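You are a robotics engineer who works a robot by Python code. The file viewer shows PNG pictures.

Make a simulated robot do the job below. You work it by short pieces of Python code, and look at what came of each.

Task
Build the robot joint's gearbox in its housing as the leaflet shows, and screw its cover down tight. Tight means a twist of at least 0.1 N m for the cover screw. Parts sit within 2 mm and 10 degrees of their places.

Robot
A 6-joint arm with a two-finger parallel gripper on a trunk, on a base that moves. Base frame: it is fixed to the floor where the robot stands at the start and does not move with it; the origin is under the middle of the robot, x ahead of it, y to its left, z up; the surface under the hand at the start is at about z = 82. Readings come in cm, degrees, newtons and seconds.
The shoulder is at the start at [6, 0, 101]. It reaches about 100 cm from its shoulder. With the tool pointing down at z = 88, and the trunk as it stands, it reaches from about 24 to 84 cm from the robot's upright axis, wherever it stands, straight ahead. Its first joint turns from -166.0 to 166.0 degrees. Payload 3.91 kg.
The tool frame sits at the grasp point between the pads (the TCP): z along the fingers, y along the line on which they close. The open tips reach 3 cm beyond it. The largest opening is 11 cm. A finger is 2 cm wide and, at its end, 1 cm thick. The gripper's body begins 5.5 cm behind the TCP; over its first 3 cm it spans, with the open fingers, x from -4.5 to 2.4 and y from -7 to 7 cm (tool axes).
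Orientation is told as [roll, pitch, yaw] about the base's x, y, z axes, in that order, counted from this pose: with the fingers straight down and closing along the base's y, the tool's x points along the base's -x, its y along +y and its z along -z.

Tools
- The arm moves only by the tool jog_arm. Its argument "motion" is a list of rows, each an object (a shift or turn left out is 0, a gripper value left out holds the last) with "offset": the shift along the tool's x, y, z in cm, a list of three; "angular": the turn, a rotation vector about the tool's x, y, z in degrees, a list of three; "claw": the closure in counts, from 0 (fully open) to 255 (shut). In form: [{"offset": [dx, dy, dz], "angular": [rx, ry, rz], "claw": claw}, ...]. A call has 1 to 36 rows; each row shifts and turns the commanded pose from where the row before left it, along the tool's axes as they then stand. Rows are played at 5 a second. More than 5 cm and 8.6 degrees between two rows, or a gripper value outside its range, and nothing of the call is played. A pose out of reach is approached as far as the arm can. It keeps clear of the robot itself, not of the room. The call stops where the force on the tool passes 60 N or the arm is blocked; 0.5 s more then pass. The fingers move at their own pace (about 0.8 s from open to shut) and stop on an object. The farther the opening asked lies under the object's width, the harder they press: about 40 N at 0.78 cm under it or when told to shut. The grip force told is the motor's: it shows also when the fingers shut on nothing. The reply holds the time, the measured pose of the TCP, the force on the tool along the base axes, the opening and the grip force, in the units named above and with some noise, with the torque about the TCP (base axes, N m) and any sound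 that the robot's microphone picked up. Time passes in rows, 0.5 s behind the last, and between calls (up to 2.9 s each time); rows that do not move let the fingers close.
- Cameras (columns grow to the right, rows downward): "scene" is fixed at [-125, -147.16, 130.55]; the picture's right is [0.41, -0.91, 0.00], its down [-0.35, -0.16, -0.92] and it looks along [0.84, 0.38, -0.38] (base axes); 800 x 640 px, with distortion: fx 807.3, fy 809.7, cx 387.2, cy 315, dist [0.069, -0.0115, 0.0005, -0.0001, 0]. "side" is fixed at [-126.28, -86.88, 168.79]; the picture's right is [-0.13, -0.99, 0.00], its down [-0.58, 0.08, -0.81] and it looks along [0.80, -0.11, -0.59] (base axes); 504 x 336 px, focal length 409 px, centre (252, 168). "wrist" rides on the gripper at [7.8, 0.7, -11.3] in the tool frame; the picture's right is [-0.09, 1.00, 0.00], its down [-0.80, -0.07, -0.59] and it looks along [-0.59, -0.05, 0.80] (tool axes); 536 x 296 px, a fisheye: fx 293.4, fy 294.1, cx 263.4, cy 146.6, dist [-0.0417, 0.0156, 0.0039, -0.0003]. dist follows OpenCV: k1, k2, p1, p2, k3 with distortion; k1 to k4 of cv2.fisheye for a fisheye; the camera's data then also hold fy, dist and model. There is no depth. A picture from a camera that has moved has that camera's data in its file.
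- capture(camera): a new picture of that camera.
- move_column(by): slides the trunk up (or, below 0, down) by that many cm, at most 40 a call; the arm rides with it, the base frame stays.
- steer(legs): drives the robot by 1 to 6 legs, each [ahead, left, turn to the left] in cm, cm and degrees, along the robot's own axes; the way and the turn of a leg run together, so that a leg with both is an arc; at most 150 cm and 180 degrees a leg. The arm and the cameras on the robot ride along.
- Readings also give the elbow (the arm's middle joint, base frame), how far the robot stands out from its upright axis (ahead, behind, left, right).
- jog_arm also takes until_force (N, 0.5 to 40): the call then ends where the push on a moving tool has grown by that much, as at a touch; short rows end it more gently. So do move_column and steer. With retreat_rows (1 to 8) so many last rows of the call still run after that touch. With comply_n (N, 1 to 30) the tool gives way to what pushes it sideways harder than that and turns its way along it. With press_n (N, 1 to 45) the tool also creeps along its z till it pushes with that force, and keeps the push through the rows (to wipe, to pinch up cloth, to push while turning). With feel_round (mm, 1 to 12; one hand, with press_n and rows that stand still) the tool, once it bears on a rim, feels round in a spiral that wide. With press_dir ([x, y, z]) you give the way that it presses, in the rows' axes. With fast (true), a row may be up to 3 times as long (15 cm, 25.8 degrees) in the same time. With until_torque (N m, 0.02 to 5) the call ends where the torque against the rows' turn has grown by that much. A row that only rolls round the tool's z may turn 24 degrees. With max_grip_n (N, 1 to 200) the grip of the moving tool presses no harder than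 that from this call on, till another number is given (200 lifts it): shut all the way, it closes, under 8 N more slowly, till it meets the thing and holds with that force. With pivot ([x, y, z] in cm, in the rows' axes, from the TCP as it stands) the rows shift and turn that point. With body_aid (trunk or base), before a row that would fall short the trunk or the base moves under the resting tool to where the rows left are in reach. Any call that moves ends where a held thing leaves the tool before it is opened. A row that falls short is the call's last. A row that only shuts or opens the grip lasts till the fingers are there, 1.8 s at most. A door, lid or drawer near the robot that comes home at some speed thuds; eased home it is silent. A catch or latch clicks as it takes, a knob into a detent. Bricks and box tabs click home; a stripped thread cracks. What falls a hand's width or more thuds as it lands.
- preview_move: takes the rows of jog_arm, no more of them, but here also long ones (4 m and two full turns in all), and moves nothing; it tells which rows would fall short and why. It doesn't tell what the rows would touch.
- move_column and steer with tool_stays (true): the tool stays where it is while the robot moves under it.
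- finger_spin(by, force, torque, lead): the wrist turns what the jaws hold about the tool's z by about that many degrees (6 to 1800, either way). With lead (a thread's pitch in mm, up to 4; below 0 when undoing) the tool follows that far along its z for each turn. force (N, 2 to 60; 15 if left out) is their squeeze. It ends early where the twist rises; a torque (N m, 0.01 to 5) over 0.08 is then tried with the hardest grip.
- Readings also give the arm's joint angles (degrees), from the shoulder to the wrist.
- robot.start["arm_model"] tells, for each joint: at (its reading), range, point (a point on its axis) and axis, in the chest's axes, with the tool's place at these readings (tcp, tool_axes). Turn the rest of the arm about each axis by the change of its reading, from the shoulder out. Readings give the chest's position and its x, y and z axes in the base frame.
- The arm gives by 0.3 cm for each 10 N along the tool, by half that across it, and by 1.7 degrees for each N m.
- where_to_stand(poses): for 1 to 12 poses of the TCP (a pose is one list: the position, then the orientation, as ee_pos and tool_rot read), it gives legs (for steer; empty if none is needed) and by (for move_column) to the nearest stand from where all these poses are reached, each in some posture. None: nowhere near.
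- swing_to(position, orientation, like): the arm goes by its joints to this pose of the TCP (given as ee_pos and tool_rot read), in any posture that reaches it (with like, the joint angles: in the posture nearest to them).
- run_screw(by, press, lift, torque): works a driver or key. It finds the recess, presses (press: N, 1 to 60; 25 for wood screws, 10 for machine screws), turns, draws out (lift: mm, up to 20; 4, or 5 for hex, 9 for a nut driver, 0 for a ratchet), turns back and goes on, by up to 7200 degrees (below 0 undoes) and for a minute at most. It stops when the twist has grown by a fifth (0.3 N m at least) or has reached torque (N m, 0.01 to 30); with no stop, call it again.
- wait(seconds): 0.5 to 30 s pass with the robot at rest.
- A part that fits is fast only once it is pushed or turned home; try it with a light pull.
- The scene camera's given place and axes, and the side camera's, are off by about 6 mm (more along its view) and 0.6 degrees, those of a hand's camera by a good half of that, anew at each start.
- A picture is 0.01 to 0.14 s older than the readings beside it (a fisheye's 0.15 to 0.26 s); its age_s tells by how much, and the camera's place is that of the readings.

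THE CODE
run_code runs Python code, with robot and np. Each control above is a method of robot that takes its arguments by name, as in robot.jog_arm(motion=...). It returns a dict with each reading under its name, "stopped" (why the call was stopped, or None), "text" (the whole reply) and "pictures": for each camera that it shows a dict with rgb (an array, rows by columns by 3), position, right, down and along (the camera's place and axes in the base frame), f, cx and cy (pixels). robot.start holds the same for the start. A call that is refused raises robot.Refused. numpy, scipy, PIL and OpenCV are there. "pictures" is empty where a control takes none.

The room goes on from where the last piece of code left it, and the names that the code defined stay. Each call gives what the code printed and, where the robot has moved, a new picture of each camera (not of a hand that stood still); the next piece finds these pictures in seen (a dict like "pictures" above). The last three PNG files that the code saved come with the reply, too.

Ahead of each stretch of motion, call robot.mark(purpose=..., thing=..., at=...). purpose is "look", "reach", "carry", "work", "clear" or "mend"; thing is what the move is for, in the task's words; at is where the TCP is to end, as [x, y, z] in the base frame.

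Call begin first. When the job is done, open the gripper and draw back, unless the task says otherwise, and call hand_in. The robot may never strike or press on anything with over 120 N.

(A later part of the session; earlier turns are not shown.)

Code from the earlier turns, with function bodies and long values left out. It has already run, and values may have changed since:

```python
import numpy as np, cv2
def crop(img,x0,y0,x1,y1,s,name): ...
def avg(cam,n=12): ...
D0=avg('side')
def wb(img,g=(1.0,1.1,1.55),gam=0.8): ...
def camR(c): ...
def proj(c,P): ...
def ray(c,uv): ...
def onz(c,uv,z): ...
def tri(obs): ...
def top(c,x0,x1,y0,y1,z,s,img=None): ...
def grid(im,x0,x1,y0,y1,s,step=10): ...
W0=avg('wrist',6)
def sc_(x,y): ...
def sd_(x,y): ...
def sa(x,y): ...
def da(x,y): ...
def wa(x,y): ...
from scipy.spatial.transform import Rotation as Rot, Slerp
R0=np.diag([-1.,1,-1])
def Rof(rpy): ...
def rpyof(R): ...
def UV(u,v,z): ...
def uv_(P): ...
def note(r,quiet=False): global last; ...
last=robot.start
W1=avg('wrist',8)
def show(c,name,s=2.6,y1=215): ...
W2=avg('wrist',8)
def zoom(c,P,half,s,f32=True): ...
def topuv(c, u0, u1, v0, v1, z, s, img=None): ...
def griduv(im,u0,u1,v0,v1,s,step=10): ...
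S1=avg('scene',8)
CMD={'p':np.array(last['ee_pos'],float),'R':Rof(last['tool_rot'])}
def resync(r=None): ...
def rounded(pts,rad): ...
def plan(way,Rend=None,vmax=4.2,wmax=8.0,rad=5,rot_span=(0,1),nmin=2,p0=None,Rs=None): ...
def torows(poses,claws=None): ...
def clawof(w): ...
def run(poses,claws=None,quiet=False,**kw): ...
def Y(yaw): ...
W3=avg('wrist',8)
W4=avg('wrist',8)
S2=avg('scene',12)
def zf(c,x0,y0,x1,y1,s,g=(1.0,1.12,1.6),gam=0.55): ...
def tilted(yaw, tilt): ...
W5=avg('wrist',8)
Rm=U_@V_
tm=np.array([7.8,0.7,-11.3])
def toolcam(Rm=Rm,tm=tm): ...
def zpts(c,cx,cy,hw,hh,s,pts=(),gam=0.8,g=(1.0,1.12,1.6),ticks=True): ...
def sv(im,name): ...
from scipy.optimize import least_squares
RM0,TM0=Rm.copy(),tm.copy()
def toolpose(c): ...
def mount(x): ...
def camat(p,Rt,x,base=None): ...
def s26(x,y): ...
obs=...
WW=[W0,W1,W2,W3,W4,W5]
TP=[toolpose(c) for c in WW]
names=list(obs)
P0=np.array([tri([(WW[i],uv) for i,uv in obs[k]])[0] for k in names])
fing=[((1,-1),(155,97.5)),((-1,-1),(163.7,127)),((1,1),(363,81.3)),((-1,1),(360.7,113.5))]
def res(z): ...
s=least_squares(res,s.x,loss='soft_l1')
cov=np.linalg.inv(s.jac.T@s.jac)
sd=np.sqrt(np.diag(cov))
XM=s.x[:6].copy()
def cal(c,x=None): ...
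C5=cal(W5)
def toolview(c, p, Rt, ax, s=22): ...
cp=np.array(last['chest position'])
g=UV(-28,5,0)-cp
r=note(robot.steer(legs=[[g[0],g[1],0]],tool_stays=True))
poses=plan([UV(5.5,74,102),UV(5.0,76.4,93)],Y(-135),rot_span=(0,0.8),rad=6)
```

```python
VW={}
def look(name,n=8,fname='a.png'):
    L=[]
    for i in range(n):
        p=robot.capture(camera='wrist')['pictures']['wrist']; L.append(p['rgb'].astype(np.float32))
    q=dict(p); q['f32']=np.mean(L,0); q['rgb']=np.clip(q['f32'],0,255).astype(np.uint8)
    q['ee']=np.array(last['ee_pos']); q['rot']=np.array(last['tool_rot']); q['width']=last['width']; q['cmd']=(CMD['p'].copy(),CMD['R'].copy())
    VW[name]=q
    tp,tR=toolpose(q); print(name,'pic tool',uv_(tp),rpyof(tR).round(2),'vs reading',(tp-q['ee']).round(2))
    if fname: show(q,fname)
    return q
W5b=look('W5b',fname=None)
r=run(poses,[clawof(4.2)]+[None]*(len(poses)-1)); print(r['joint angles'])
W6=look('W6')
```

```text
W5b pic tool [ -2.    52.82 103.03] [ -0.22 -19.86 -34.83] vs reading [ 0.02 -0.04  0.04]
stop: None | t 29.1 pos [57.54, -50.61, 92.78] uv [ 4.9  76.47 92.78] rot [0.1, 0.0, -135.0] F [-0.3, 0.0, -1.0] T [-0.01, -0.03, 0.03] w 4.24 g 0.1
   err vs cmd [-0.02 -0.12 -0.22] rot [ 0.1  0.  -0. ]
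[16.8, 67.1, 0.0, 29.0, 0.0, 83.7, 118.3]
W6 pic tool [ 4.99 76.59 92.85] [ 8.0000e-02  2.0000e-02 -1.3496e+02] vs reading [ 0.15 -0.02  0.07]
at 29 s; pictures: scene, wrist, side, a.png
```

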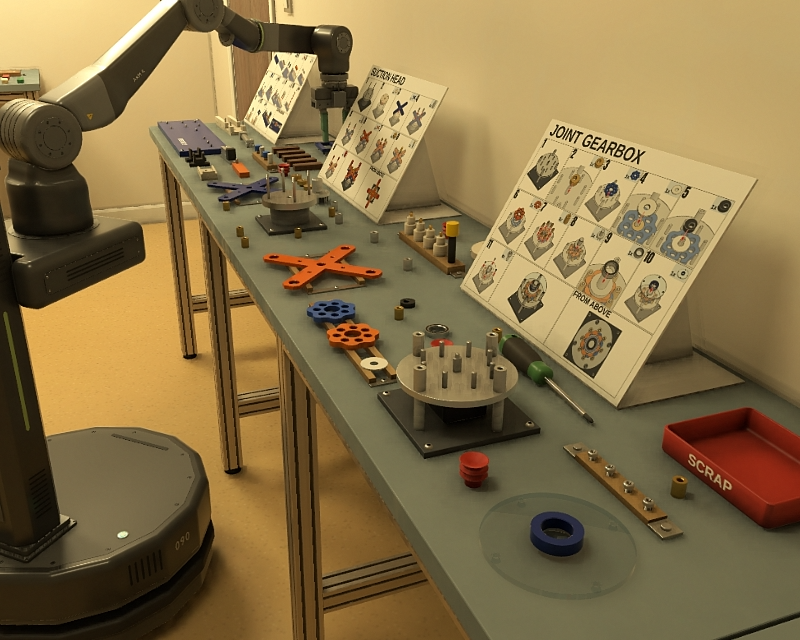

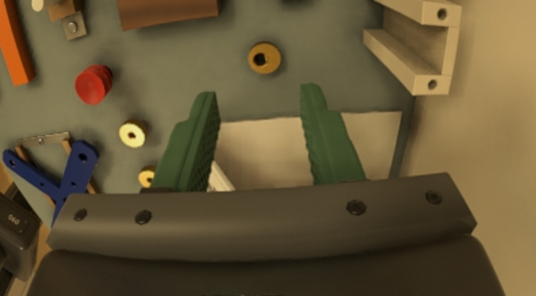

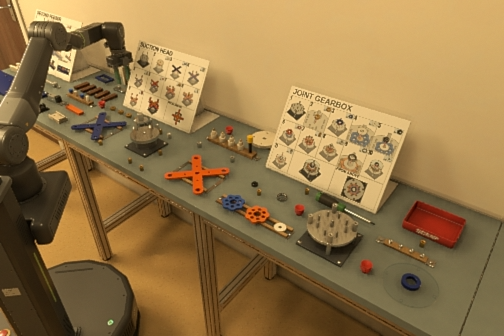

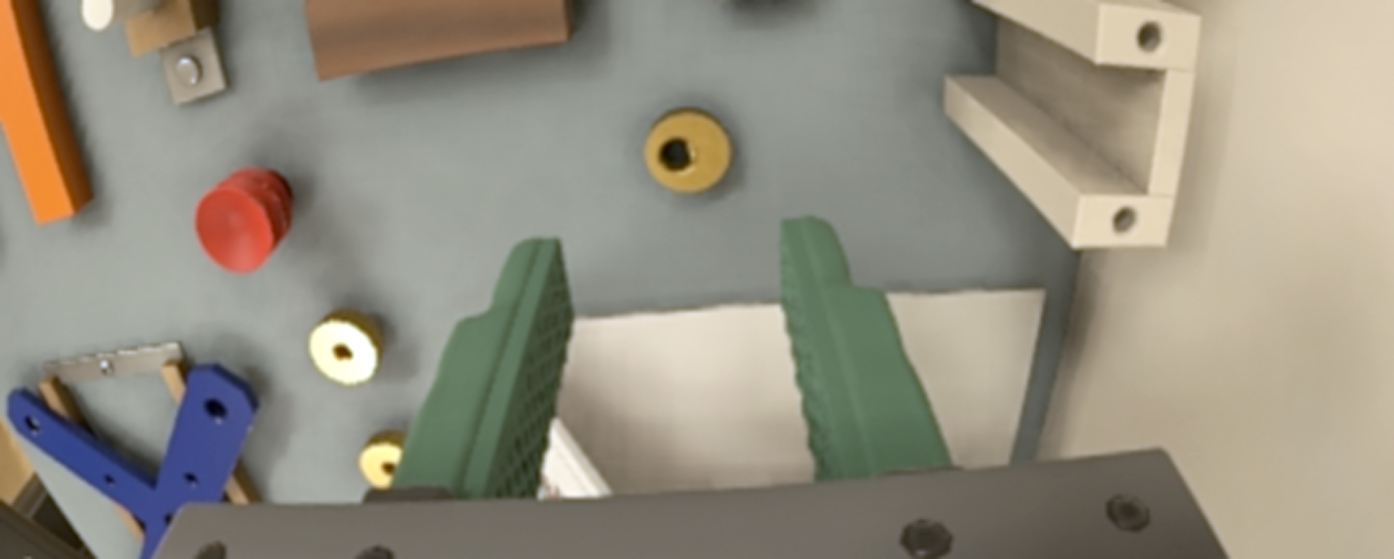

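```python
sv(zpts(W6,264,58,24,24,22),'a.png')
sv(np.hstack([zpts(W6,208,110,25,30,14,gam=0.6),zpts(W6,308,102,25,30,14,gam=0.6)]),'b.png')
sv(np.hstack([zpts(S2,456,361,14,18,25,gam=0.7),zpts(W2,210,47,14,18,25,gam=0.7)]),'c.png')
```

```text
at 29 s; pictures: a.png, b.png, c.png
```

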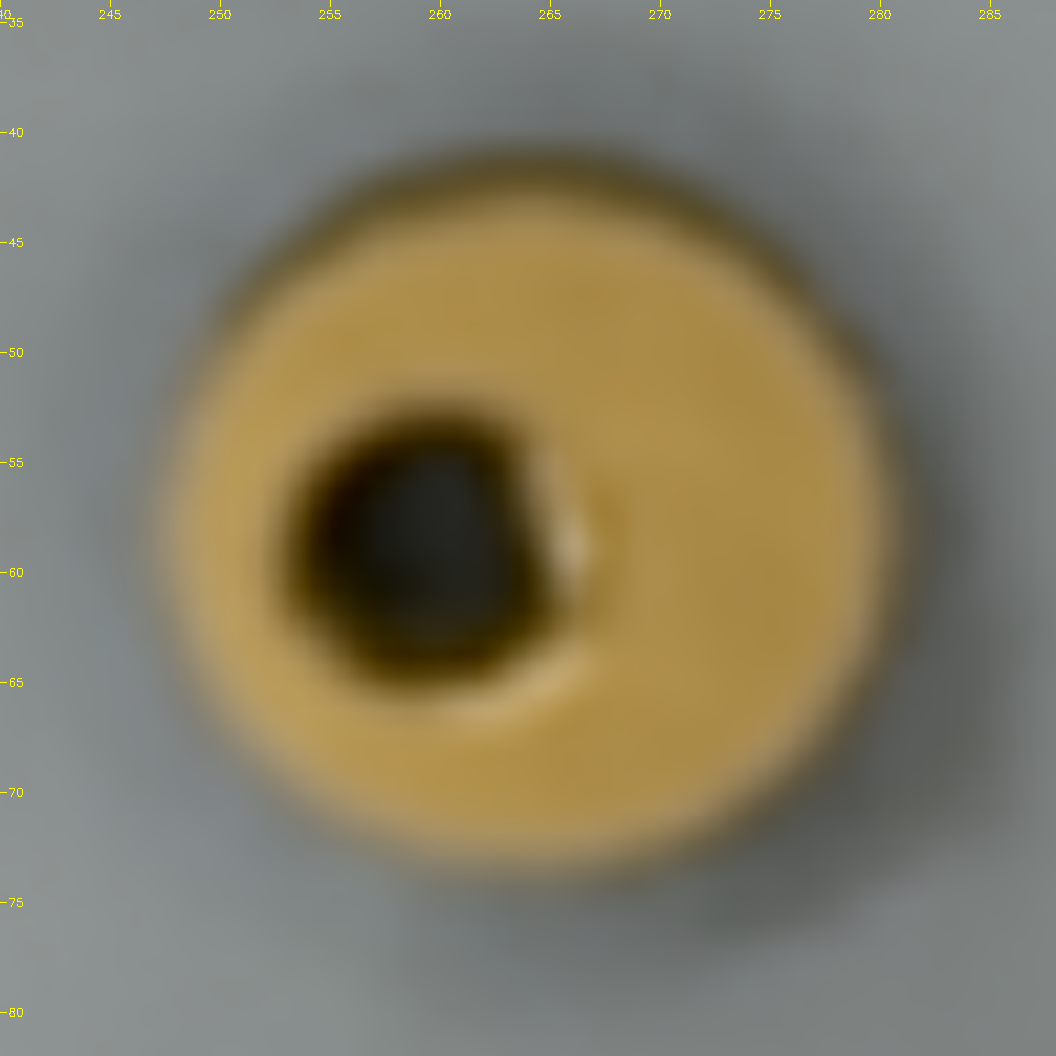

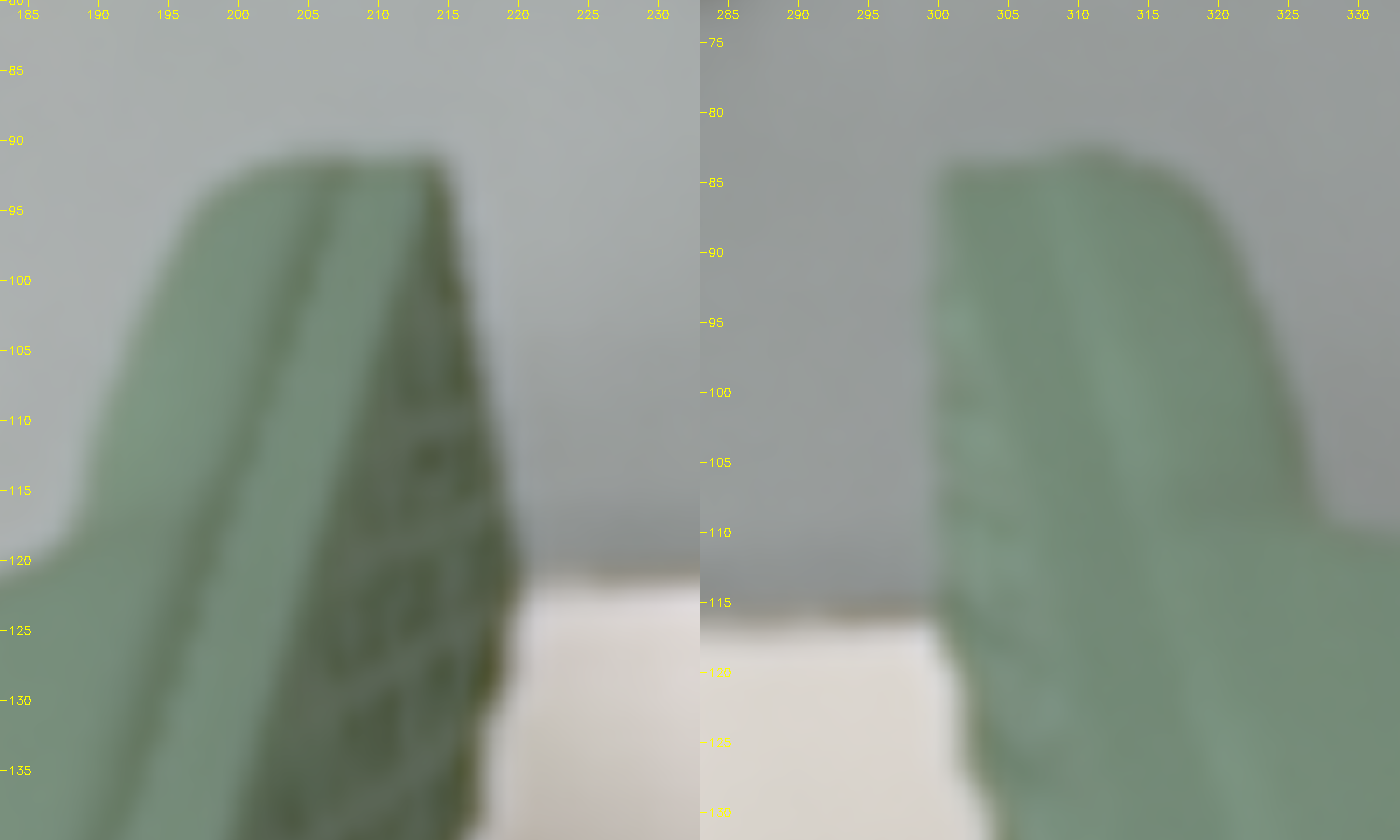

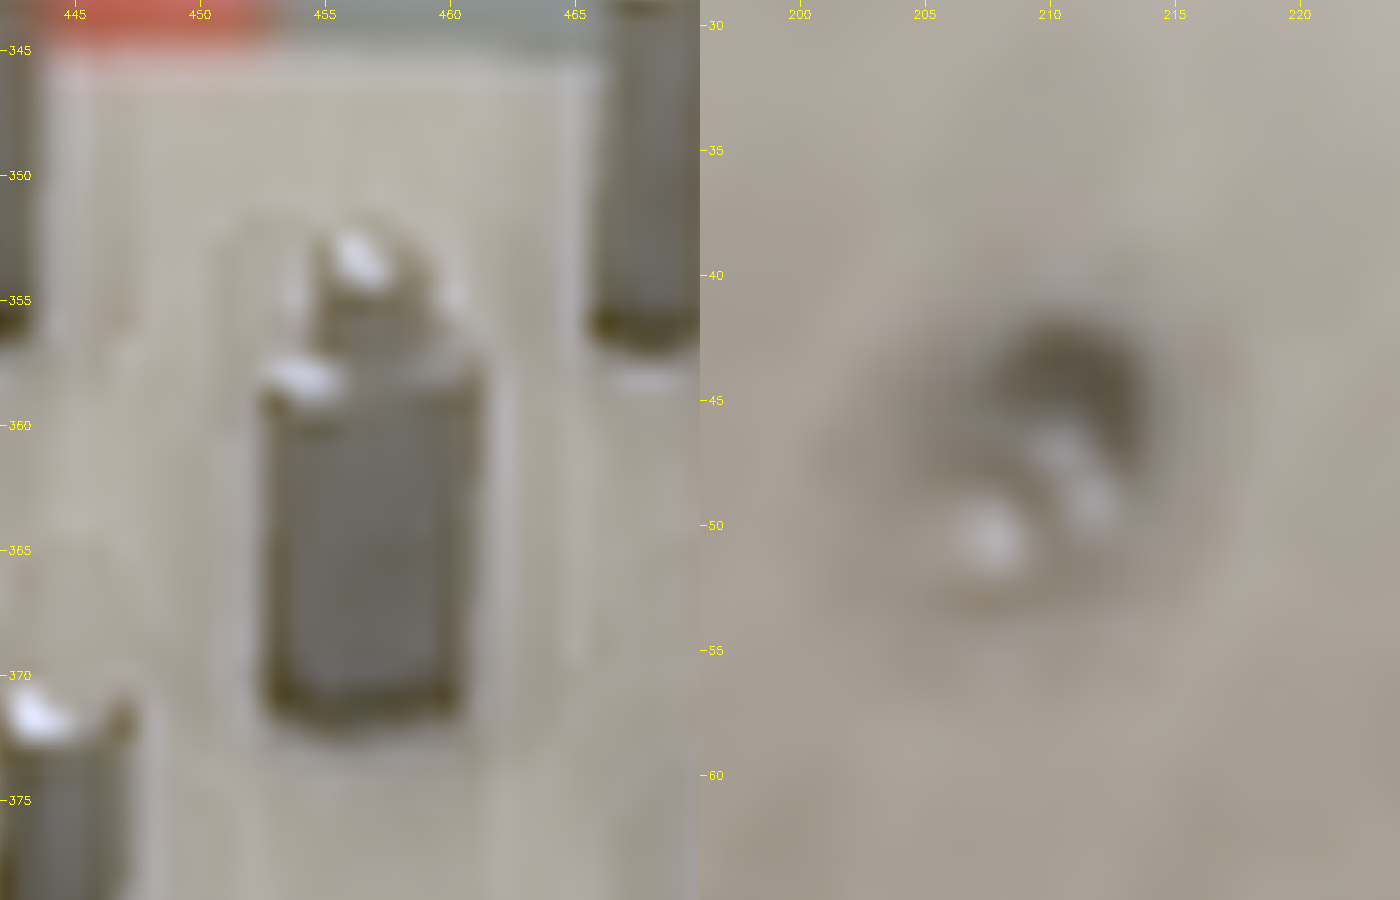

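```python
from scipy.ndimage import map_coordinates, gaussian_filter
def circ(C,r,n=60,a0=0,a1=360):
    a=np.radians(np.linspace(a0,a1,n)); return np.array(C,float)+r*np.stack([np.cos(a),np.sin(a),0*a],1)
def find_edges(img,uv,sign=0,k=3.0,minmag=0,nrm=None):
    # uv: polyline; returns edge points, normals (to the right of travel), strength
    t=np.gradient(uv,axis=0); t/=np.linalg.norm(t,axis=1,keepdims=True)+1e-9
    n=np.stack([t[:,1],-t[:,0]],1) if nrm is None else nrm
    s=np.arange(-k-1,k+1.01,0.125)
    P=uv[:,None,:]+s[None,:,None]*n[:,None,:]
    if img.ndim==2: img=img[...,None]
    prof=np.stack([np.mean([map_coordinates(img[...,ch],[P[...,1]+d*t[:,None,1],P[...,0]+d*t[:,None,0]],order=3,mode='nearest') for d in (-0.7,0,0.7)],0) for ch in range(img.shape[2])],-1)
    g=(prof[:,8:]-prof[:,:-8]); ss=s[4:-4]
    g=np.linalg.norm(g,axis=2) if sign==0 else sign*g[...,0]
    m=np.abs(ss)<=k; g=g[:,m]; ss=ss[m]; i=g.argmax(1); mag=g.max(1)
    ok=(i>0)&(i<len(ss)-1)&(mag>minmag)
    return uv+ss[i][:,None]*n,n,np.where(ok,mag,0)
def fitcirc(c,img,C,r,sign=0,k=3,arc=(0,360),n=60,fixr=False,it=3,minmag=0):
    # horizontal circle at the height C[2]; sign>0: brighter outside
    C=np.array(C,float)
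    for _ in range(it):
        uv=proj(c,circ(C,r,n,*arc)); cu=proj(c,C)
        t=np.gradient(uv,axis=0); nr=np.stack([t[:,1],-t[:,0]],1); nr/=np.linalg.norm(nr,axis=1,keepdims=True); nr*=np.sign(((uv-cu)*nr).sum(1))[:,None]
        e,_,w=find_edges(img,uv,sign,k,minmag,nr); ok=w>0.25*np.median(w[w>0])
        Q=onz(c,e[ok],C[2])[:,:2]
        f=lambda x:np.linalg.norm(Q-x[:2],axis=1)-(r if fixr else x[2])
        s=least_squares(f,[C[0],C[1],r],loss='soft_l1',f_scale=0.015); C[:2]=s.x[:2]; r=r if fixr else s.x[2]; k=max(1.5,k*0.6)
    return C,r,float(np.sqrt(np.mean(s.fun**2))),e[ok]
def gray(c): return c['f32'].mean(2)
def red(c): return c['f32'][...,0]
C6=cal(W6)
Cc,rc,e,pts=fitcirc(C6,red(W6),onz(C6,(264,58.5),82.7),1.15,sign=-1); print(uv_(Cc),rc,e,proj(C6,Cc))
C5=cal(W5); Cc5,rc5,e5,_=fitcirc(C5,red(W5)-W5['f32'][...,2],onz(C5,(285.8,120),82.7),1.15,sign=-1,arc=(-150,60)); print(uv_(Cc5),rc5,e5,proj(C5,Cc5))
WW.append(W6); TP.append(toolpose(W6))
obs['cam']=[(5,(285.8,119.9)),(6,tuple(proj(C6,Cc)))]
obs['n4'].append((6,s26(343,352))); obs['bx2'].append((6,s26(215,409))); obs['rb']=[(4,s26(1272,148)),(5,s26(910,104)),(6,s26(188,70))]
obs['cup']=[(4,s26(1216,188)),(5,s26(804,149)),(6,s26(236,229))]
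obs['bar']=[(4,s26(1227,241)),(5,s26(855,184)),(6,s26(319,80))]; obs.pop('bar')
FING=[(11.0,a,uv) for a,uv in fing]+[(4.2,(1,-1),(214.8,91)),(4.2,(-1,-1),(220.5,120.5)),(4.2,(1,1),(299.8,83.5)),(4.2,(-1,1),(299.6,115.5))]
def BA():
    global XM,PTS
    names=list(obs); nv=len(WW); P0=np.array([tri([(cal(WW[i]),uv) for i,uv in obs[k]])[0] for k in names])
    def res(z):
        x=z[:6]; fw,fz,fx=z[6:9]; d=z[9:9+6*nv].reshape(nv,6); P=z[9+6*nv:].reshape(-1,3)
        cams=[camat(TP[i][0]+d[i,:3],Rot.from_rotvec(d[i,3:],degrees=True).as_matrix()@TP[i][1],x) for i in range(nv)]
        o=[(proj(cams[i],P[j])-uv)/0.5 for j,k in enumerate(names) for i,uv in obs[k]]
        tc=camat(np.zeros(3),np.eye(3),x)
        o+=[(proj(tc,[a*fx,b*(w/2+fw),fz])-uv)/0.4 for w,(a,b),uv in FING]
        return np.r_[np.ravel(o),x[:3]/0.35,x[3:]/0.35,d[:,:3].ravel()/0.05,d[:,3:].ravel()/0.06,fw/0.2,(fz-3)/0.1,(fx-1)/0.05]
    s=least_squares(res,np.r_[XM,0,3,1,np.zeros(6*nv),P0.ravel()],loss='soft_l1')
    sd=np.sqrt(np.diag(np.linalg.inv(s.jac.T@s.jac))); XM=s.x[:6].copy()
    print('mount',XM.round(2),'+-',sd[:6].round(2),'fing',s.x[6:9].round(2),sd[6:9].round(2),'cost',round(s.cost,1),'max',np.abs(s.fun).max().round(1))
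    PTS=dict(zip(names,s.x[9+6*nv:].reshape(-1,3))); print(s.x[9:9+6*nv].reshape(nv,6).round(2)); return s
s=BA(); print({k:tuple(uv_(v)) for k,v in PTS.items()})
```

```text
[ 4.94 76.9  82.7 ] 1.2051611491741856 0.009194097360398308 [263.97452866  58.43179726]
[ 4.65 76.59 82.7 ] 1.122307393436555 0.013154526137425843 [285.90410762 120.20371342]
mount [-0.55  0.15  0.65  0.06  0.25  0.18] +- [0.06 0.04 0.13 0.12 0.18 0.07] fing [0.08 2.94 0.95] [0.02 0.11 0.01] cost 26.6 max 3.5
[[-0.03  0.03  0.02  0.01  0.02 -0.01]
 [ 0.02 -0.01  0.01 -0.01 -0.01  0.  ]
 [ 0.01 -0.01  0.01 -0.01 -0.01 -0.01]
 [-0.02  0.02 -0.01  0.02  0.02  0.  ]
 [ 0.11  0.   -0.18  0.   -0.01  0.02]
 [-0.02  0.01  0.03 -0.    0.   -0.02]
 [-0.01 -0.04  0.   -0.01  0.    0.01]]
{'n1': (np.float64(-17.19), np.float64(64.58), np.float64(82.9)), 'n2': (np.float64(-11.68), np.float64(64.53), np.float64(83.04)), 'n3': (np.float64(-6.17), np.float64(64.44), np.float64(83.07)), 'n4': (np.float64(-0.67), np.float64(64.38), np.float64(83.07)), 'bx1': (np.float64(-15.9), np.float64(57.58), np.float64(83.41)), 'bx2': (np.float64(-2.53), np.float64(57.5), np.float64(83.32)), 'bolt': (np.float64(-30.83), np.float64(58.8), np.float64(82.61)), 'r5': (np.float64(-33.37), np.float64(63.45), np.float64(83.37)), 'sp1': (np.float64(-29.36), np.float64(65.25), np.float64(83.64)), 'sp2': (np.float64(-38.66), np.float64(63.28), np.float64(83.66)), 'hubtop': (np.float64(-20.97), np.float64(64.0), np.float64(86.73)), 'shc': (np.float64(-35.9), np.float64(53.69), np.float64(87.6)), 'ox1': (np.float64(-72.06), np.float64(58.21), np.float64(83.08)), 'ox2': (np.float64(-58.64), np.float64(58.14), np.float64(83.08)), 'ox3': (np.float64(-62.39), np.float64(54.45), np.float64(83.24)), 'sp3': (np.float64(-69.35), np.float64(66.18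), np.float64(83.39)), 'r6': (np.float64(-88.81), np.float64(56.53), np.float64(83.73)), 'r7': (np.float64(-101.05), np.float64(66.5), np.float64(83.73)), 'brg': (np.float64(-95.74), np.float64(59.66), np.float64(82.64)), 'lfc': (np.float64(-0.88), np.float64(70.03), np.float64(81.8)), 'lfc2': (np.float64(-43.03), np.float64(69.96), np.float64(82.39)), 'cam': (np.float64(4.77), np.float64(76.93), np.float64(82.41)), 'rb': (np.float64(10.24), np.float64(61.21), np.float64(82.21)), 'cup': (np.float64(5.1), np.float64(62.82), np.float64(84.37))}
at 29 s; pictures: none, as the robot has not moved
```

```python
np.set_printoptions(suppress=True,precision=3,linewidth=160,legacy='1.25')
C6=cal(W6); Cc,rc,e,pts=fitcirc(C6,red(W6),onz(C6,(264,58.5),82.42),1.2,sign=-1); print(uv_(Cc),rc,e)
off=(toolpose(W6)[0]+W6['ee'])/2-CMD['p']; print('off',off)
tgt=np.r_[Cc[:2]-off[:2],85.9]
r=run(plan([tgt],Y(-135),vmax=2.5),until_force=8)
W7=look('W7'); C7=cal(W7)
Cc7,rc7,e,pts=fitcirc(C7,red(W7),Cc,1.2,sign=-1); print(uv_(Cc7),rc7,e)
sv(zpts(W7,260,100,60,40,11,[proj(C7,circ(Cc7,rc7))]),'b.png')
```

```text
[ 4.81 76.91 82.42] 1.221343857117867 0.009138348287923762
off [ 0.055 -0.134 -0.186]
stop: None | t 33.1 pos [57.54, -50.78, 85.79] uv [ 4.78 76.59 85.79] rot [0.1, 0.0, -135.0] F [0.6, 0.0, 1.0] T [-0.01, -0.01, 0.01] w 4.24 g 0.1
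   err vs cmd [-0.18  0.07 -0.11] rot [ 0.1  0.  -0. ]
W7 pic tool [ 4.88 76.59 85.86] [   0.11   -0.04 -134.89] vs reading [0.07 0.08 0.07]
[ 4.7  76.51 82.42] 1.2423574819699088 0.008136146302075658
at 33 s; pictures: scene, wrist, side, a.png, b.png
```

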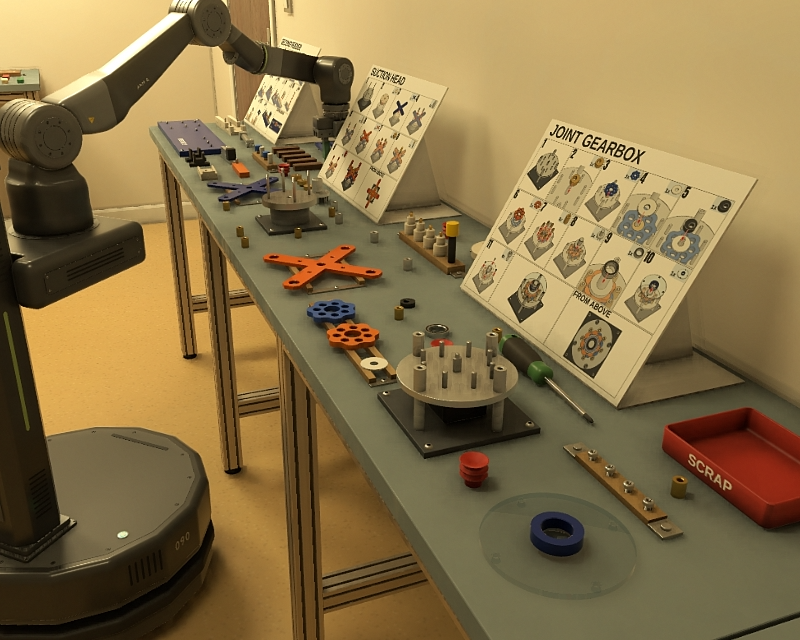

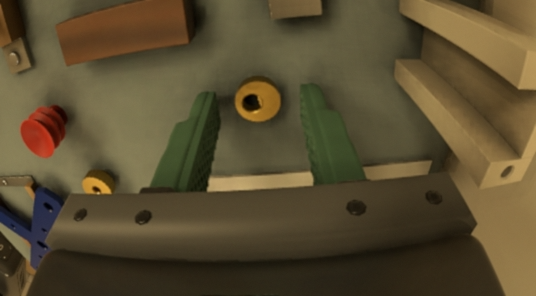

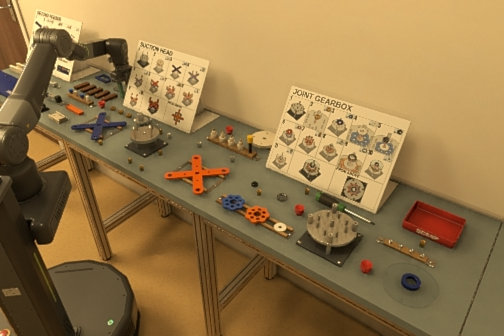

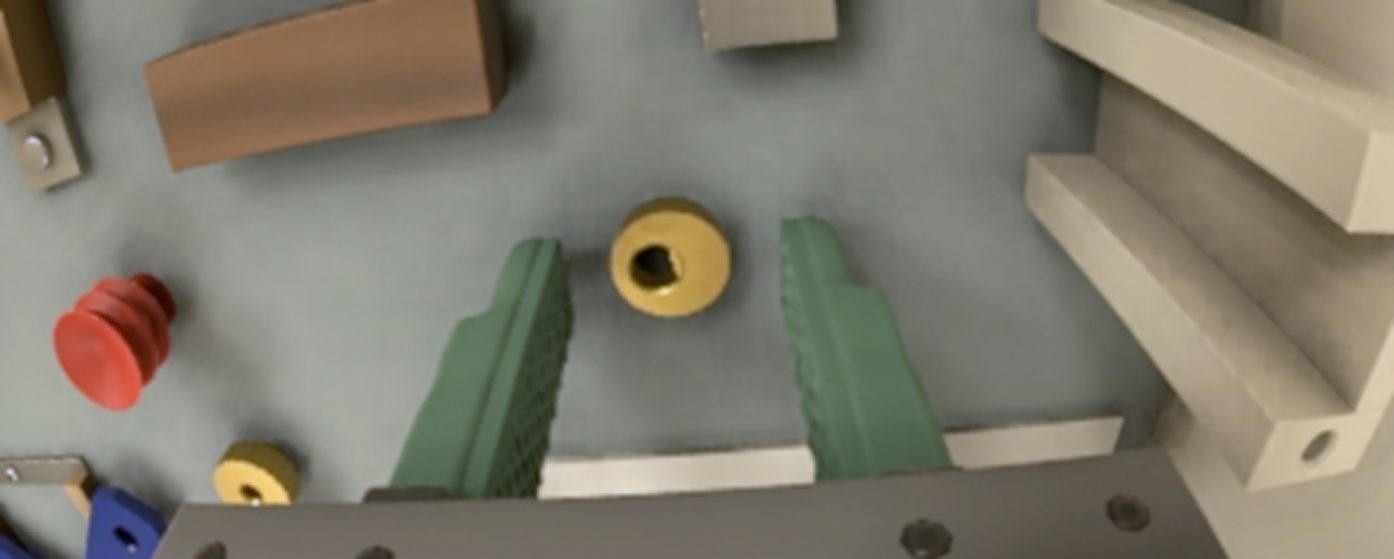

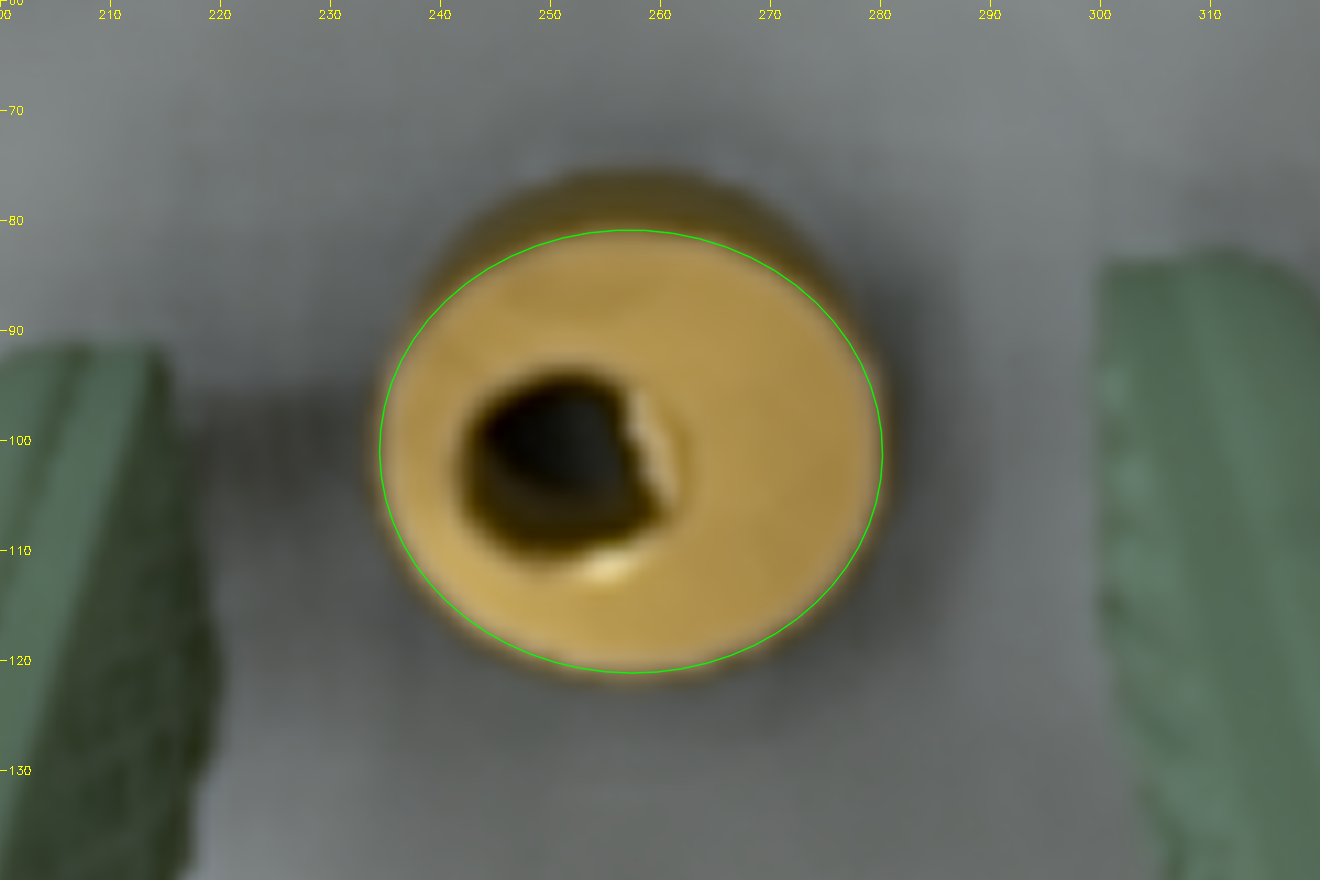

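```python
p0=CMD['p'].copy(); poses=[(p0+UV(0,-0.05,0)*min(i,2)/2-np.array([0,0,z]),CMD['R']) for i,z in enumerate([0.25,0.5,0.65,0.8,0.92,1.04,1.16,1.28,1.4],1)]
r=run(poses,until_force=2.5); print(r['text'])
W8=look('W8',fname=None)
```

```text
stop: stopped in row 7: the force on the tool changed by as much as was asked; the commanded pose now lies on the row's line, as far along as the tool got | t 35.0 pos [57.66, -50.75, 84.91] uv [ 4.89 76.66 84.91] rot [0.0, 0.0, -135.0] F [0.3, 0.5, -0.1] T [-0.01, -0.02, 0.0] w 4.24 g 0.2
time_s: 35.0
ee_pos: [57.66, -50.75, 84.91]
tool_rot: [0.0, 0.0, -135.0]
ft_force: [0.3, 0.5, -0.1]
torque: [-0.01, -0.02, 0.0]
width: 4.24
gripper_force: 0.2
joint angles: [16.9, 72.0, 0.0, 31.7, 0.0, 76.2, 118.3]
elbow: [26.74, -34.96, 119.25]
joints allow a turn about the tool's z of: [50.0, -290.0]
trunk travel left (down, up): [-42.5, 11.5]
robot x, y, heading: [-16.6, -23.34, -0.1]
stands out: [82.9, 28.0, 28.0, 33.2]
chest position: [-16.45, -23.52, 101.07]
chest axes: [[1.0, 0.0038, -0.0021], [-0.0038, 1.0, 0.0009], [0.0021, -0.0008, 1.0]]
stopped in row 7: the force on the tool change
time_s: 35.0
ee_pos: [57.66, -50.75, 84.91]
tool_rot: [0.0, 0.0, -135.0]
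ft_force: [0.3, 0.5, -0.1]
torque: [-0.01, -0.02, 0.0]
width: 4.24
gripper_force: 0.2
joint angles: [16.9, 72.0, 0.0, 31.7, 0.0, 76.2, 118.3]
elbow: [26.74, -34.96, 119.25]
joints allow a turn about the tool's z of: [50.0, -290.0]
trunk travel left (down, up): [-42.5, 11.5]
robot x, y, heading: [-16.6, -23.34, -0.1]
stands out: [82.9, 28.0, 28.0, 33.2]
chest position: [-16.45, -23.52, 101.07]
chest axes: [[1.0, 0.0038, -0.0021], [-0.0038, 1.0, 0.0009], [0.0021, -0.0008, 1.0]]
stopped in row 7: the force on the tool changed by as much as was asked; the commanded pose now lies on the row's line, as far along as the tool got
W8 pic tool [ 4.92 76.66 84.98] [  -0.04   -0.02 -134.93] vs reading [0.03 0.02 0.07]
at 35 s; pictures: scene, wrist, side
```

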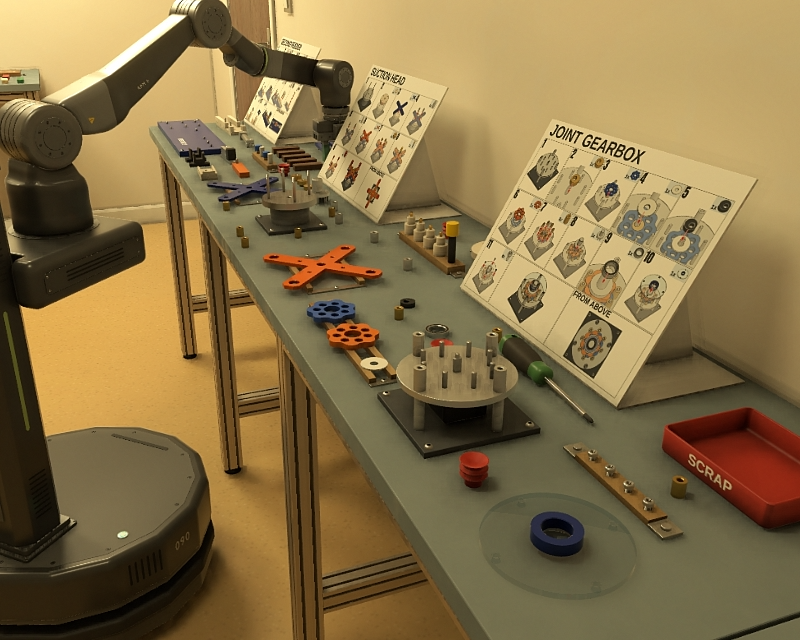

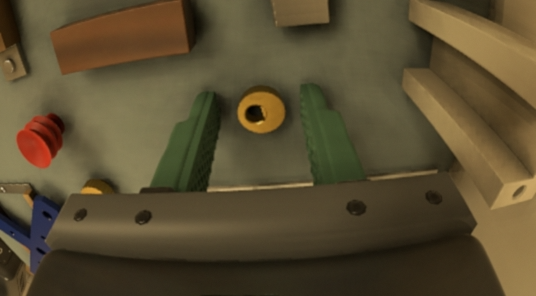

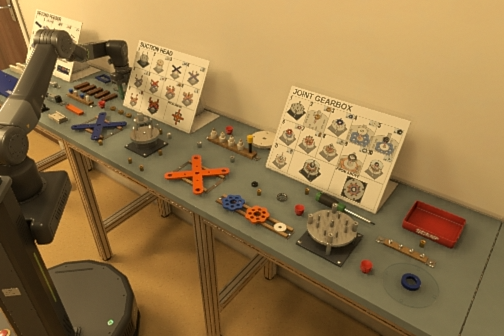

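```python
def TC(c,x=None):  # the camera in the tool frame, turned so that z is up (x,y,z -> -x,y,-z): 'hand frame'
    return camat(np.zeros(3),R0,XM if x is None else x,c)
def circ_depth(c,img,uv,r,z0,sign=-1,**kw):
    # known radius: gives centre and height
    z=z0; C=onz(c,uv,z)
    for _ in range(3):
        C,rr,e,pts=fitcirc(c,img,C,r,sign=sign,**kw); cp=np.array(c['position']); C=cp+(C-cp)*r/rr
    return C,e
for w in (W7,W8):
    h=TC(w); print(circ_depth(h,red(w),(258,101) if w is W7 else (261,111),1.2,-2.5))
robot.mark(purpose='reach',thing='brass cam',at=list(CMD['p']))
p=CMD['p']+[0,0,0.1]
r=run([(p,CMD['R']),(p,CMD['R'])],[None,255],max_grip_n=40)
W9=look('W9',fname=None); h=TC(W9); C,e=circ_depth(h,red(W9),(261,111),1.2,-2.3); print(C,e)
sv(zpts(W9,260,105,50,35,13,[proj(h,circ(C,1.2))]),'b.png')
```

```text
(array([-0.071, -0.056, -2.969]), 0.008432825033155655)
(array([ 0.141,  0.114, -2.158]), 0.006339103652639439)
stop: None | t 36.1 pos [57.77, -50.75, 85.14] uv [ 4.96 76.74 85.14] rot [-0.2, 0.0, -134.9] F [1.9, -0.4, 0.8] T [-0.01, -0.03, 0.01] w 2.21 g 40.0
   err vs cmd [0.11 0.   0.13] rot [-0.2  0.   0.1]
W9 pic tool [ 5.   76.82 85.23] [  -0.17   -0.07 -134.97] vs reading [ 0.09 -0.03  0.09]
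[ 0.125  0.006 -2.339] 0.02439677073236872
at 36 s; pictures: scene, wrist, side, b.png
```

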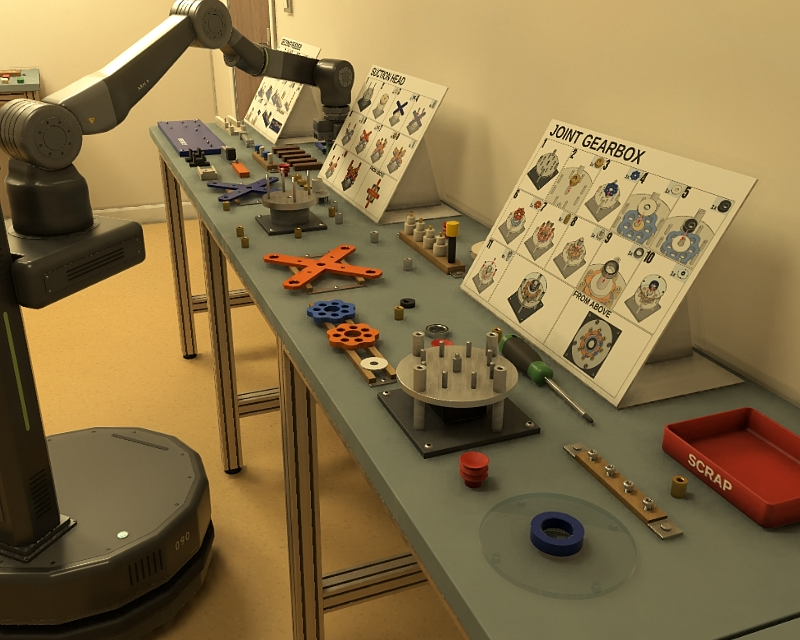

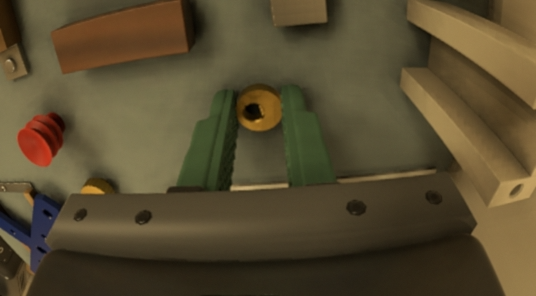

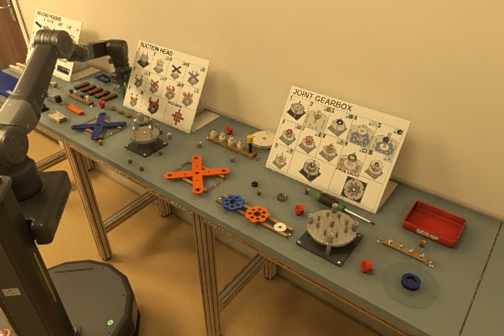

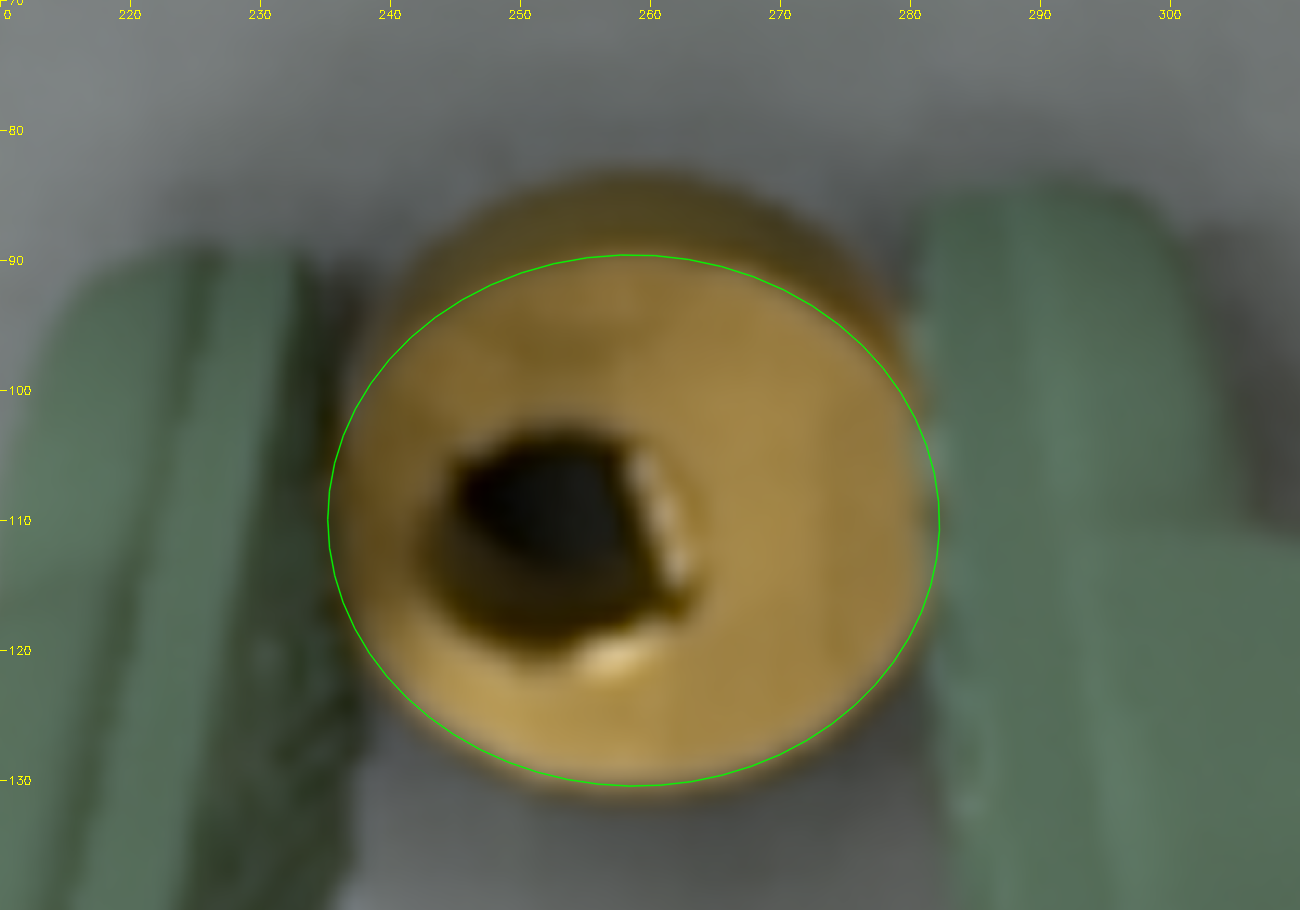

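```python
def rect(c,C,half,s,img=None,gam=0.8,curves=(),step=0.5,g=(1.0,1.12,1.6)):
    # top view of the plane z=C[2]: x to the right, y up
    a=(np.arange(int(2*half*s))+0.5)/s-half; X,Yv=np.meshgrid(C[0]+a,C[1]-a)
    uv=proj(c,np.stack([X,Yv,np.full_like(X,C[2])],-1)).astype(np.float32)
    x=(np.clip((c['f32'] if img is None else img)/255*np.array(g),0,1)**gam*255).astype(np.float32)
    im=np.clip(cv2.remap(x,uv[...,0],uv[...,1],cv2.INTER_CUBIC),0,255).astype(np.uint8)
    for cu in curves:
        cu=np.array(cu,float)
        if cu.ndim==1: cv2.drawMarker(im,(int((cu[0]-C[0]+half)*s),int((C[1]+half-cu[1])*s)),(255,0,0),cv2.MARKER_CROSS,11,1); continue
        q=np.round((np.c_[cu[:,0]-C[0]+half,C[1]+half-cu[:,1]]*s-0.5)*16).astype(np.int32); cv2.polylines(im,[q],False,(0,255,0),1,cv2.LINE_AA,4)
    for t in np.arange(-np.floor(half/step)*step,half,step):
        k=int((t+half)*s); cv2.line(im,(k,0),(k,6),(255,255,0),1); cv2.putText(im,'%.1f'%t,(k-12,18),0,0.36,(255,255,0),1)
        cv2.line(im,(0,k),(6,k),(255,255,0),1); cv2.putText(im,'%.1f'%-t,(8,k+4),0,0.36,(255,255,0),1)
    return im
robot.mark(purpose='carry',thing='brass cam',at=list(UV(-117.7,52,96)))
poses=plan([UV(5.6,76.6,95),UV(2,62,103),UV(-49,51.5,102)],Y(-234),rot_span=(0.28,1),rad=7)
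pv=robot.preview_move(motion=torows(poses))['text']; print(len(poses),pv)
if pv.startswith('every'):
    r=run(poses); print(r['joint angles'])
    W10=look('W10')
```

```text
22 every row is in reach
stop: None | t 41.6 pos [1.71, -70.94, 102.07] uv [-48.95  51.37 102.07] rot [0.2, -0.1, 126.1] F [0.0, -0.3, -0.6] T [0.02, 0.03, -0.03] w 2.21 g 40.5
   err vs cmd [-0.06  0.12  0.07] rot [ 0.2 -0.1  0.1]
[67.7, 29.8, 0.0, 82.2, -0.3, 67.9, 166.6]
W10 pic tool [-49.    51.56 102.1 ] [  0.18  -0.06 126.09] vs reading [ 0.09 -0.17  0.03]
at 42 s; pictures: scene, wrist, side, a.png
```

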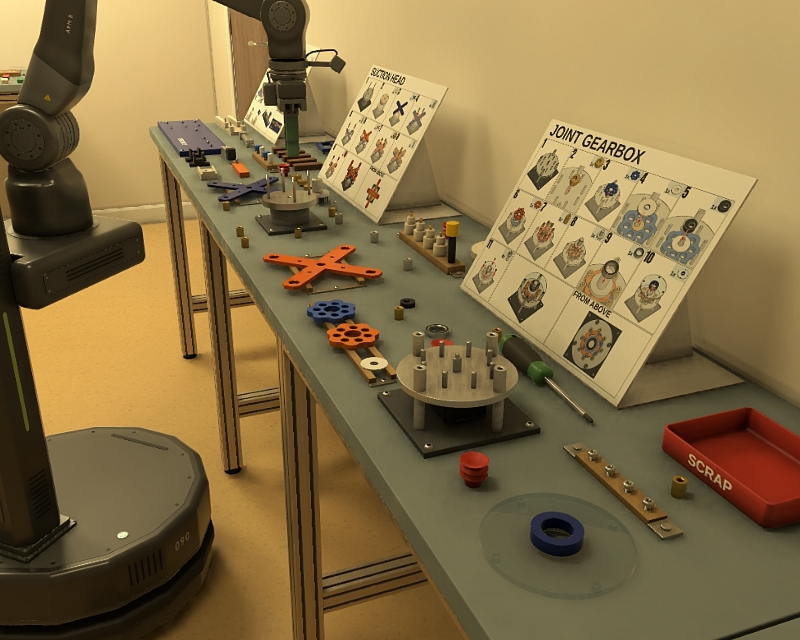

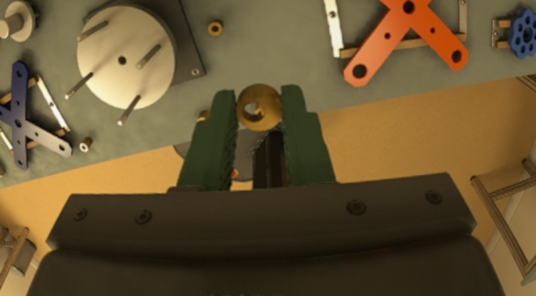

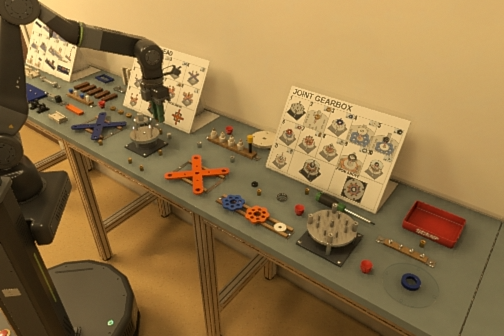

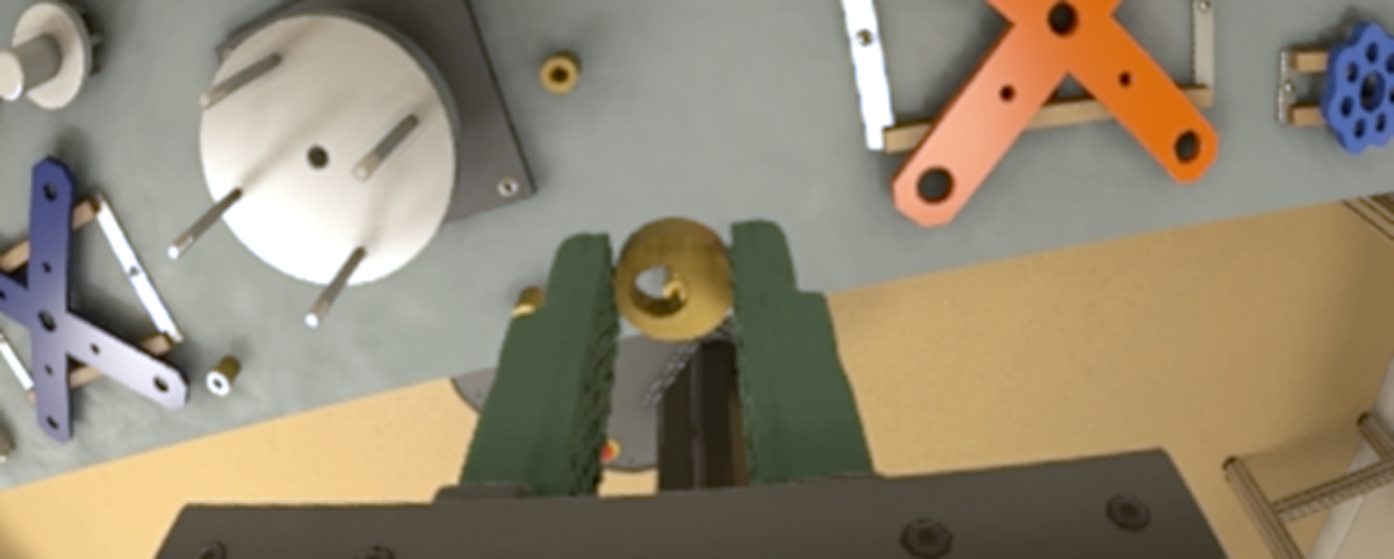

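```python
def Dshape(C,r,flat,ang,n=50):
    a0=np.degrees(np.arccos(flat/r)); P=circ(C,r,n,ang+a0,ang+360-a0); return np.vstack([P,P[:1]])
ims=[]
for w,Cz in ((W8,np.array([0.141,0.114,-2.158])),(W9,np.array([0.125,0.006,-2.339])),(W10,np.array([0.125,0.006,-2.339]))):
    h=TC(w); ang=103; d=np.array([np.cos(np.radians(ang)),np.sin(np.radians(ang)),0])
    ims.append(rect(h,Cz,1.45,160,curves=[circ(Cz,1.2),Dshape(Cz-0.3*d,0.53,0.36,ang),Cz]))
sv(np.hstack(ims),'a.png')
```

```text
at 42 s; pictures: a.png
```

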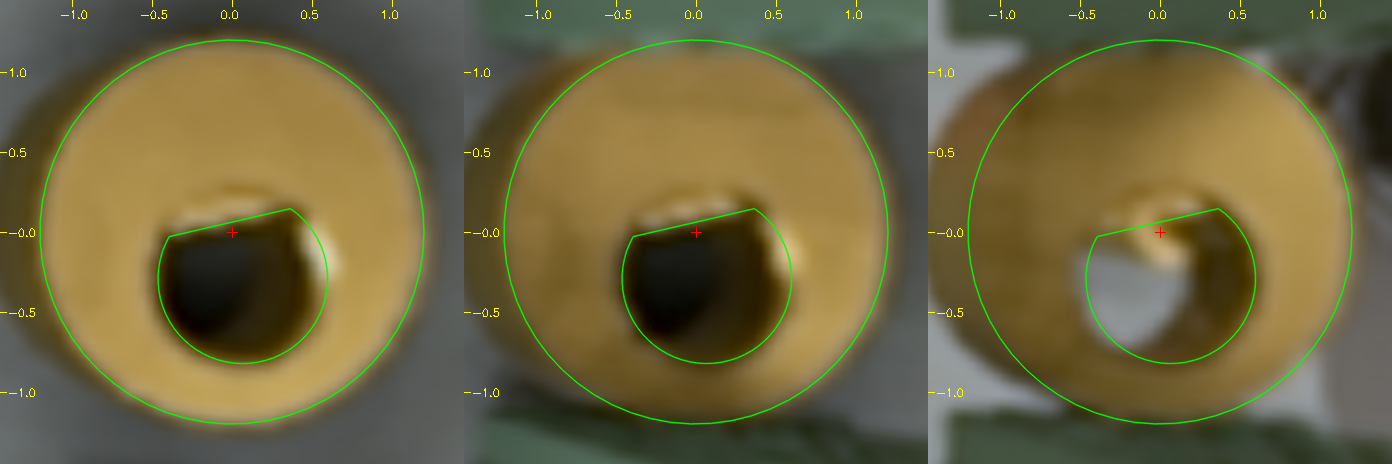

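```python
cp=np.array(last['chest position']); g=UV(-94,5.5,0)-cp; g[2]=0
r=note(robot.steer(legs=[[g[0],g[1],0]])); print(uv_(r['chest position']),r['joint angles']); resync()
W11=look('W11')
```

```text
stop: None | t 45.5 pos [-43.74, -117.58, 102.06] uv [-114.07   52.21  102.06] rot [0.2, -0.1, 126.1] F [0.0, -0.1, -0.7] T [-0.03, -0.02, -0.01] w 2.21 g 40.4
[-93.73   5.64 101.01] [67.6, 29.8, 0.0, 82.2, -0.3, 67.9, 166.6]
W11 pic tool [-114.04   52.32  102.17] [  0.25  -0.05 126.05] vs reading [ 0.1  -0.05  0.11]
at 45 s; pictures: scene, wrist, side, a.png
```

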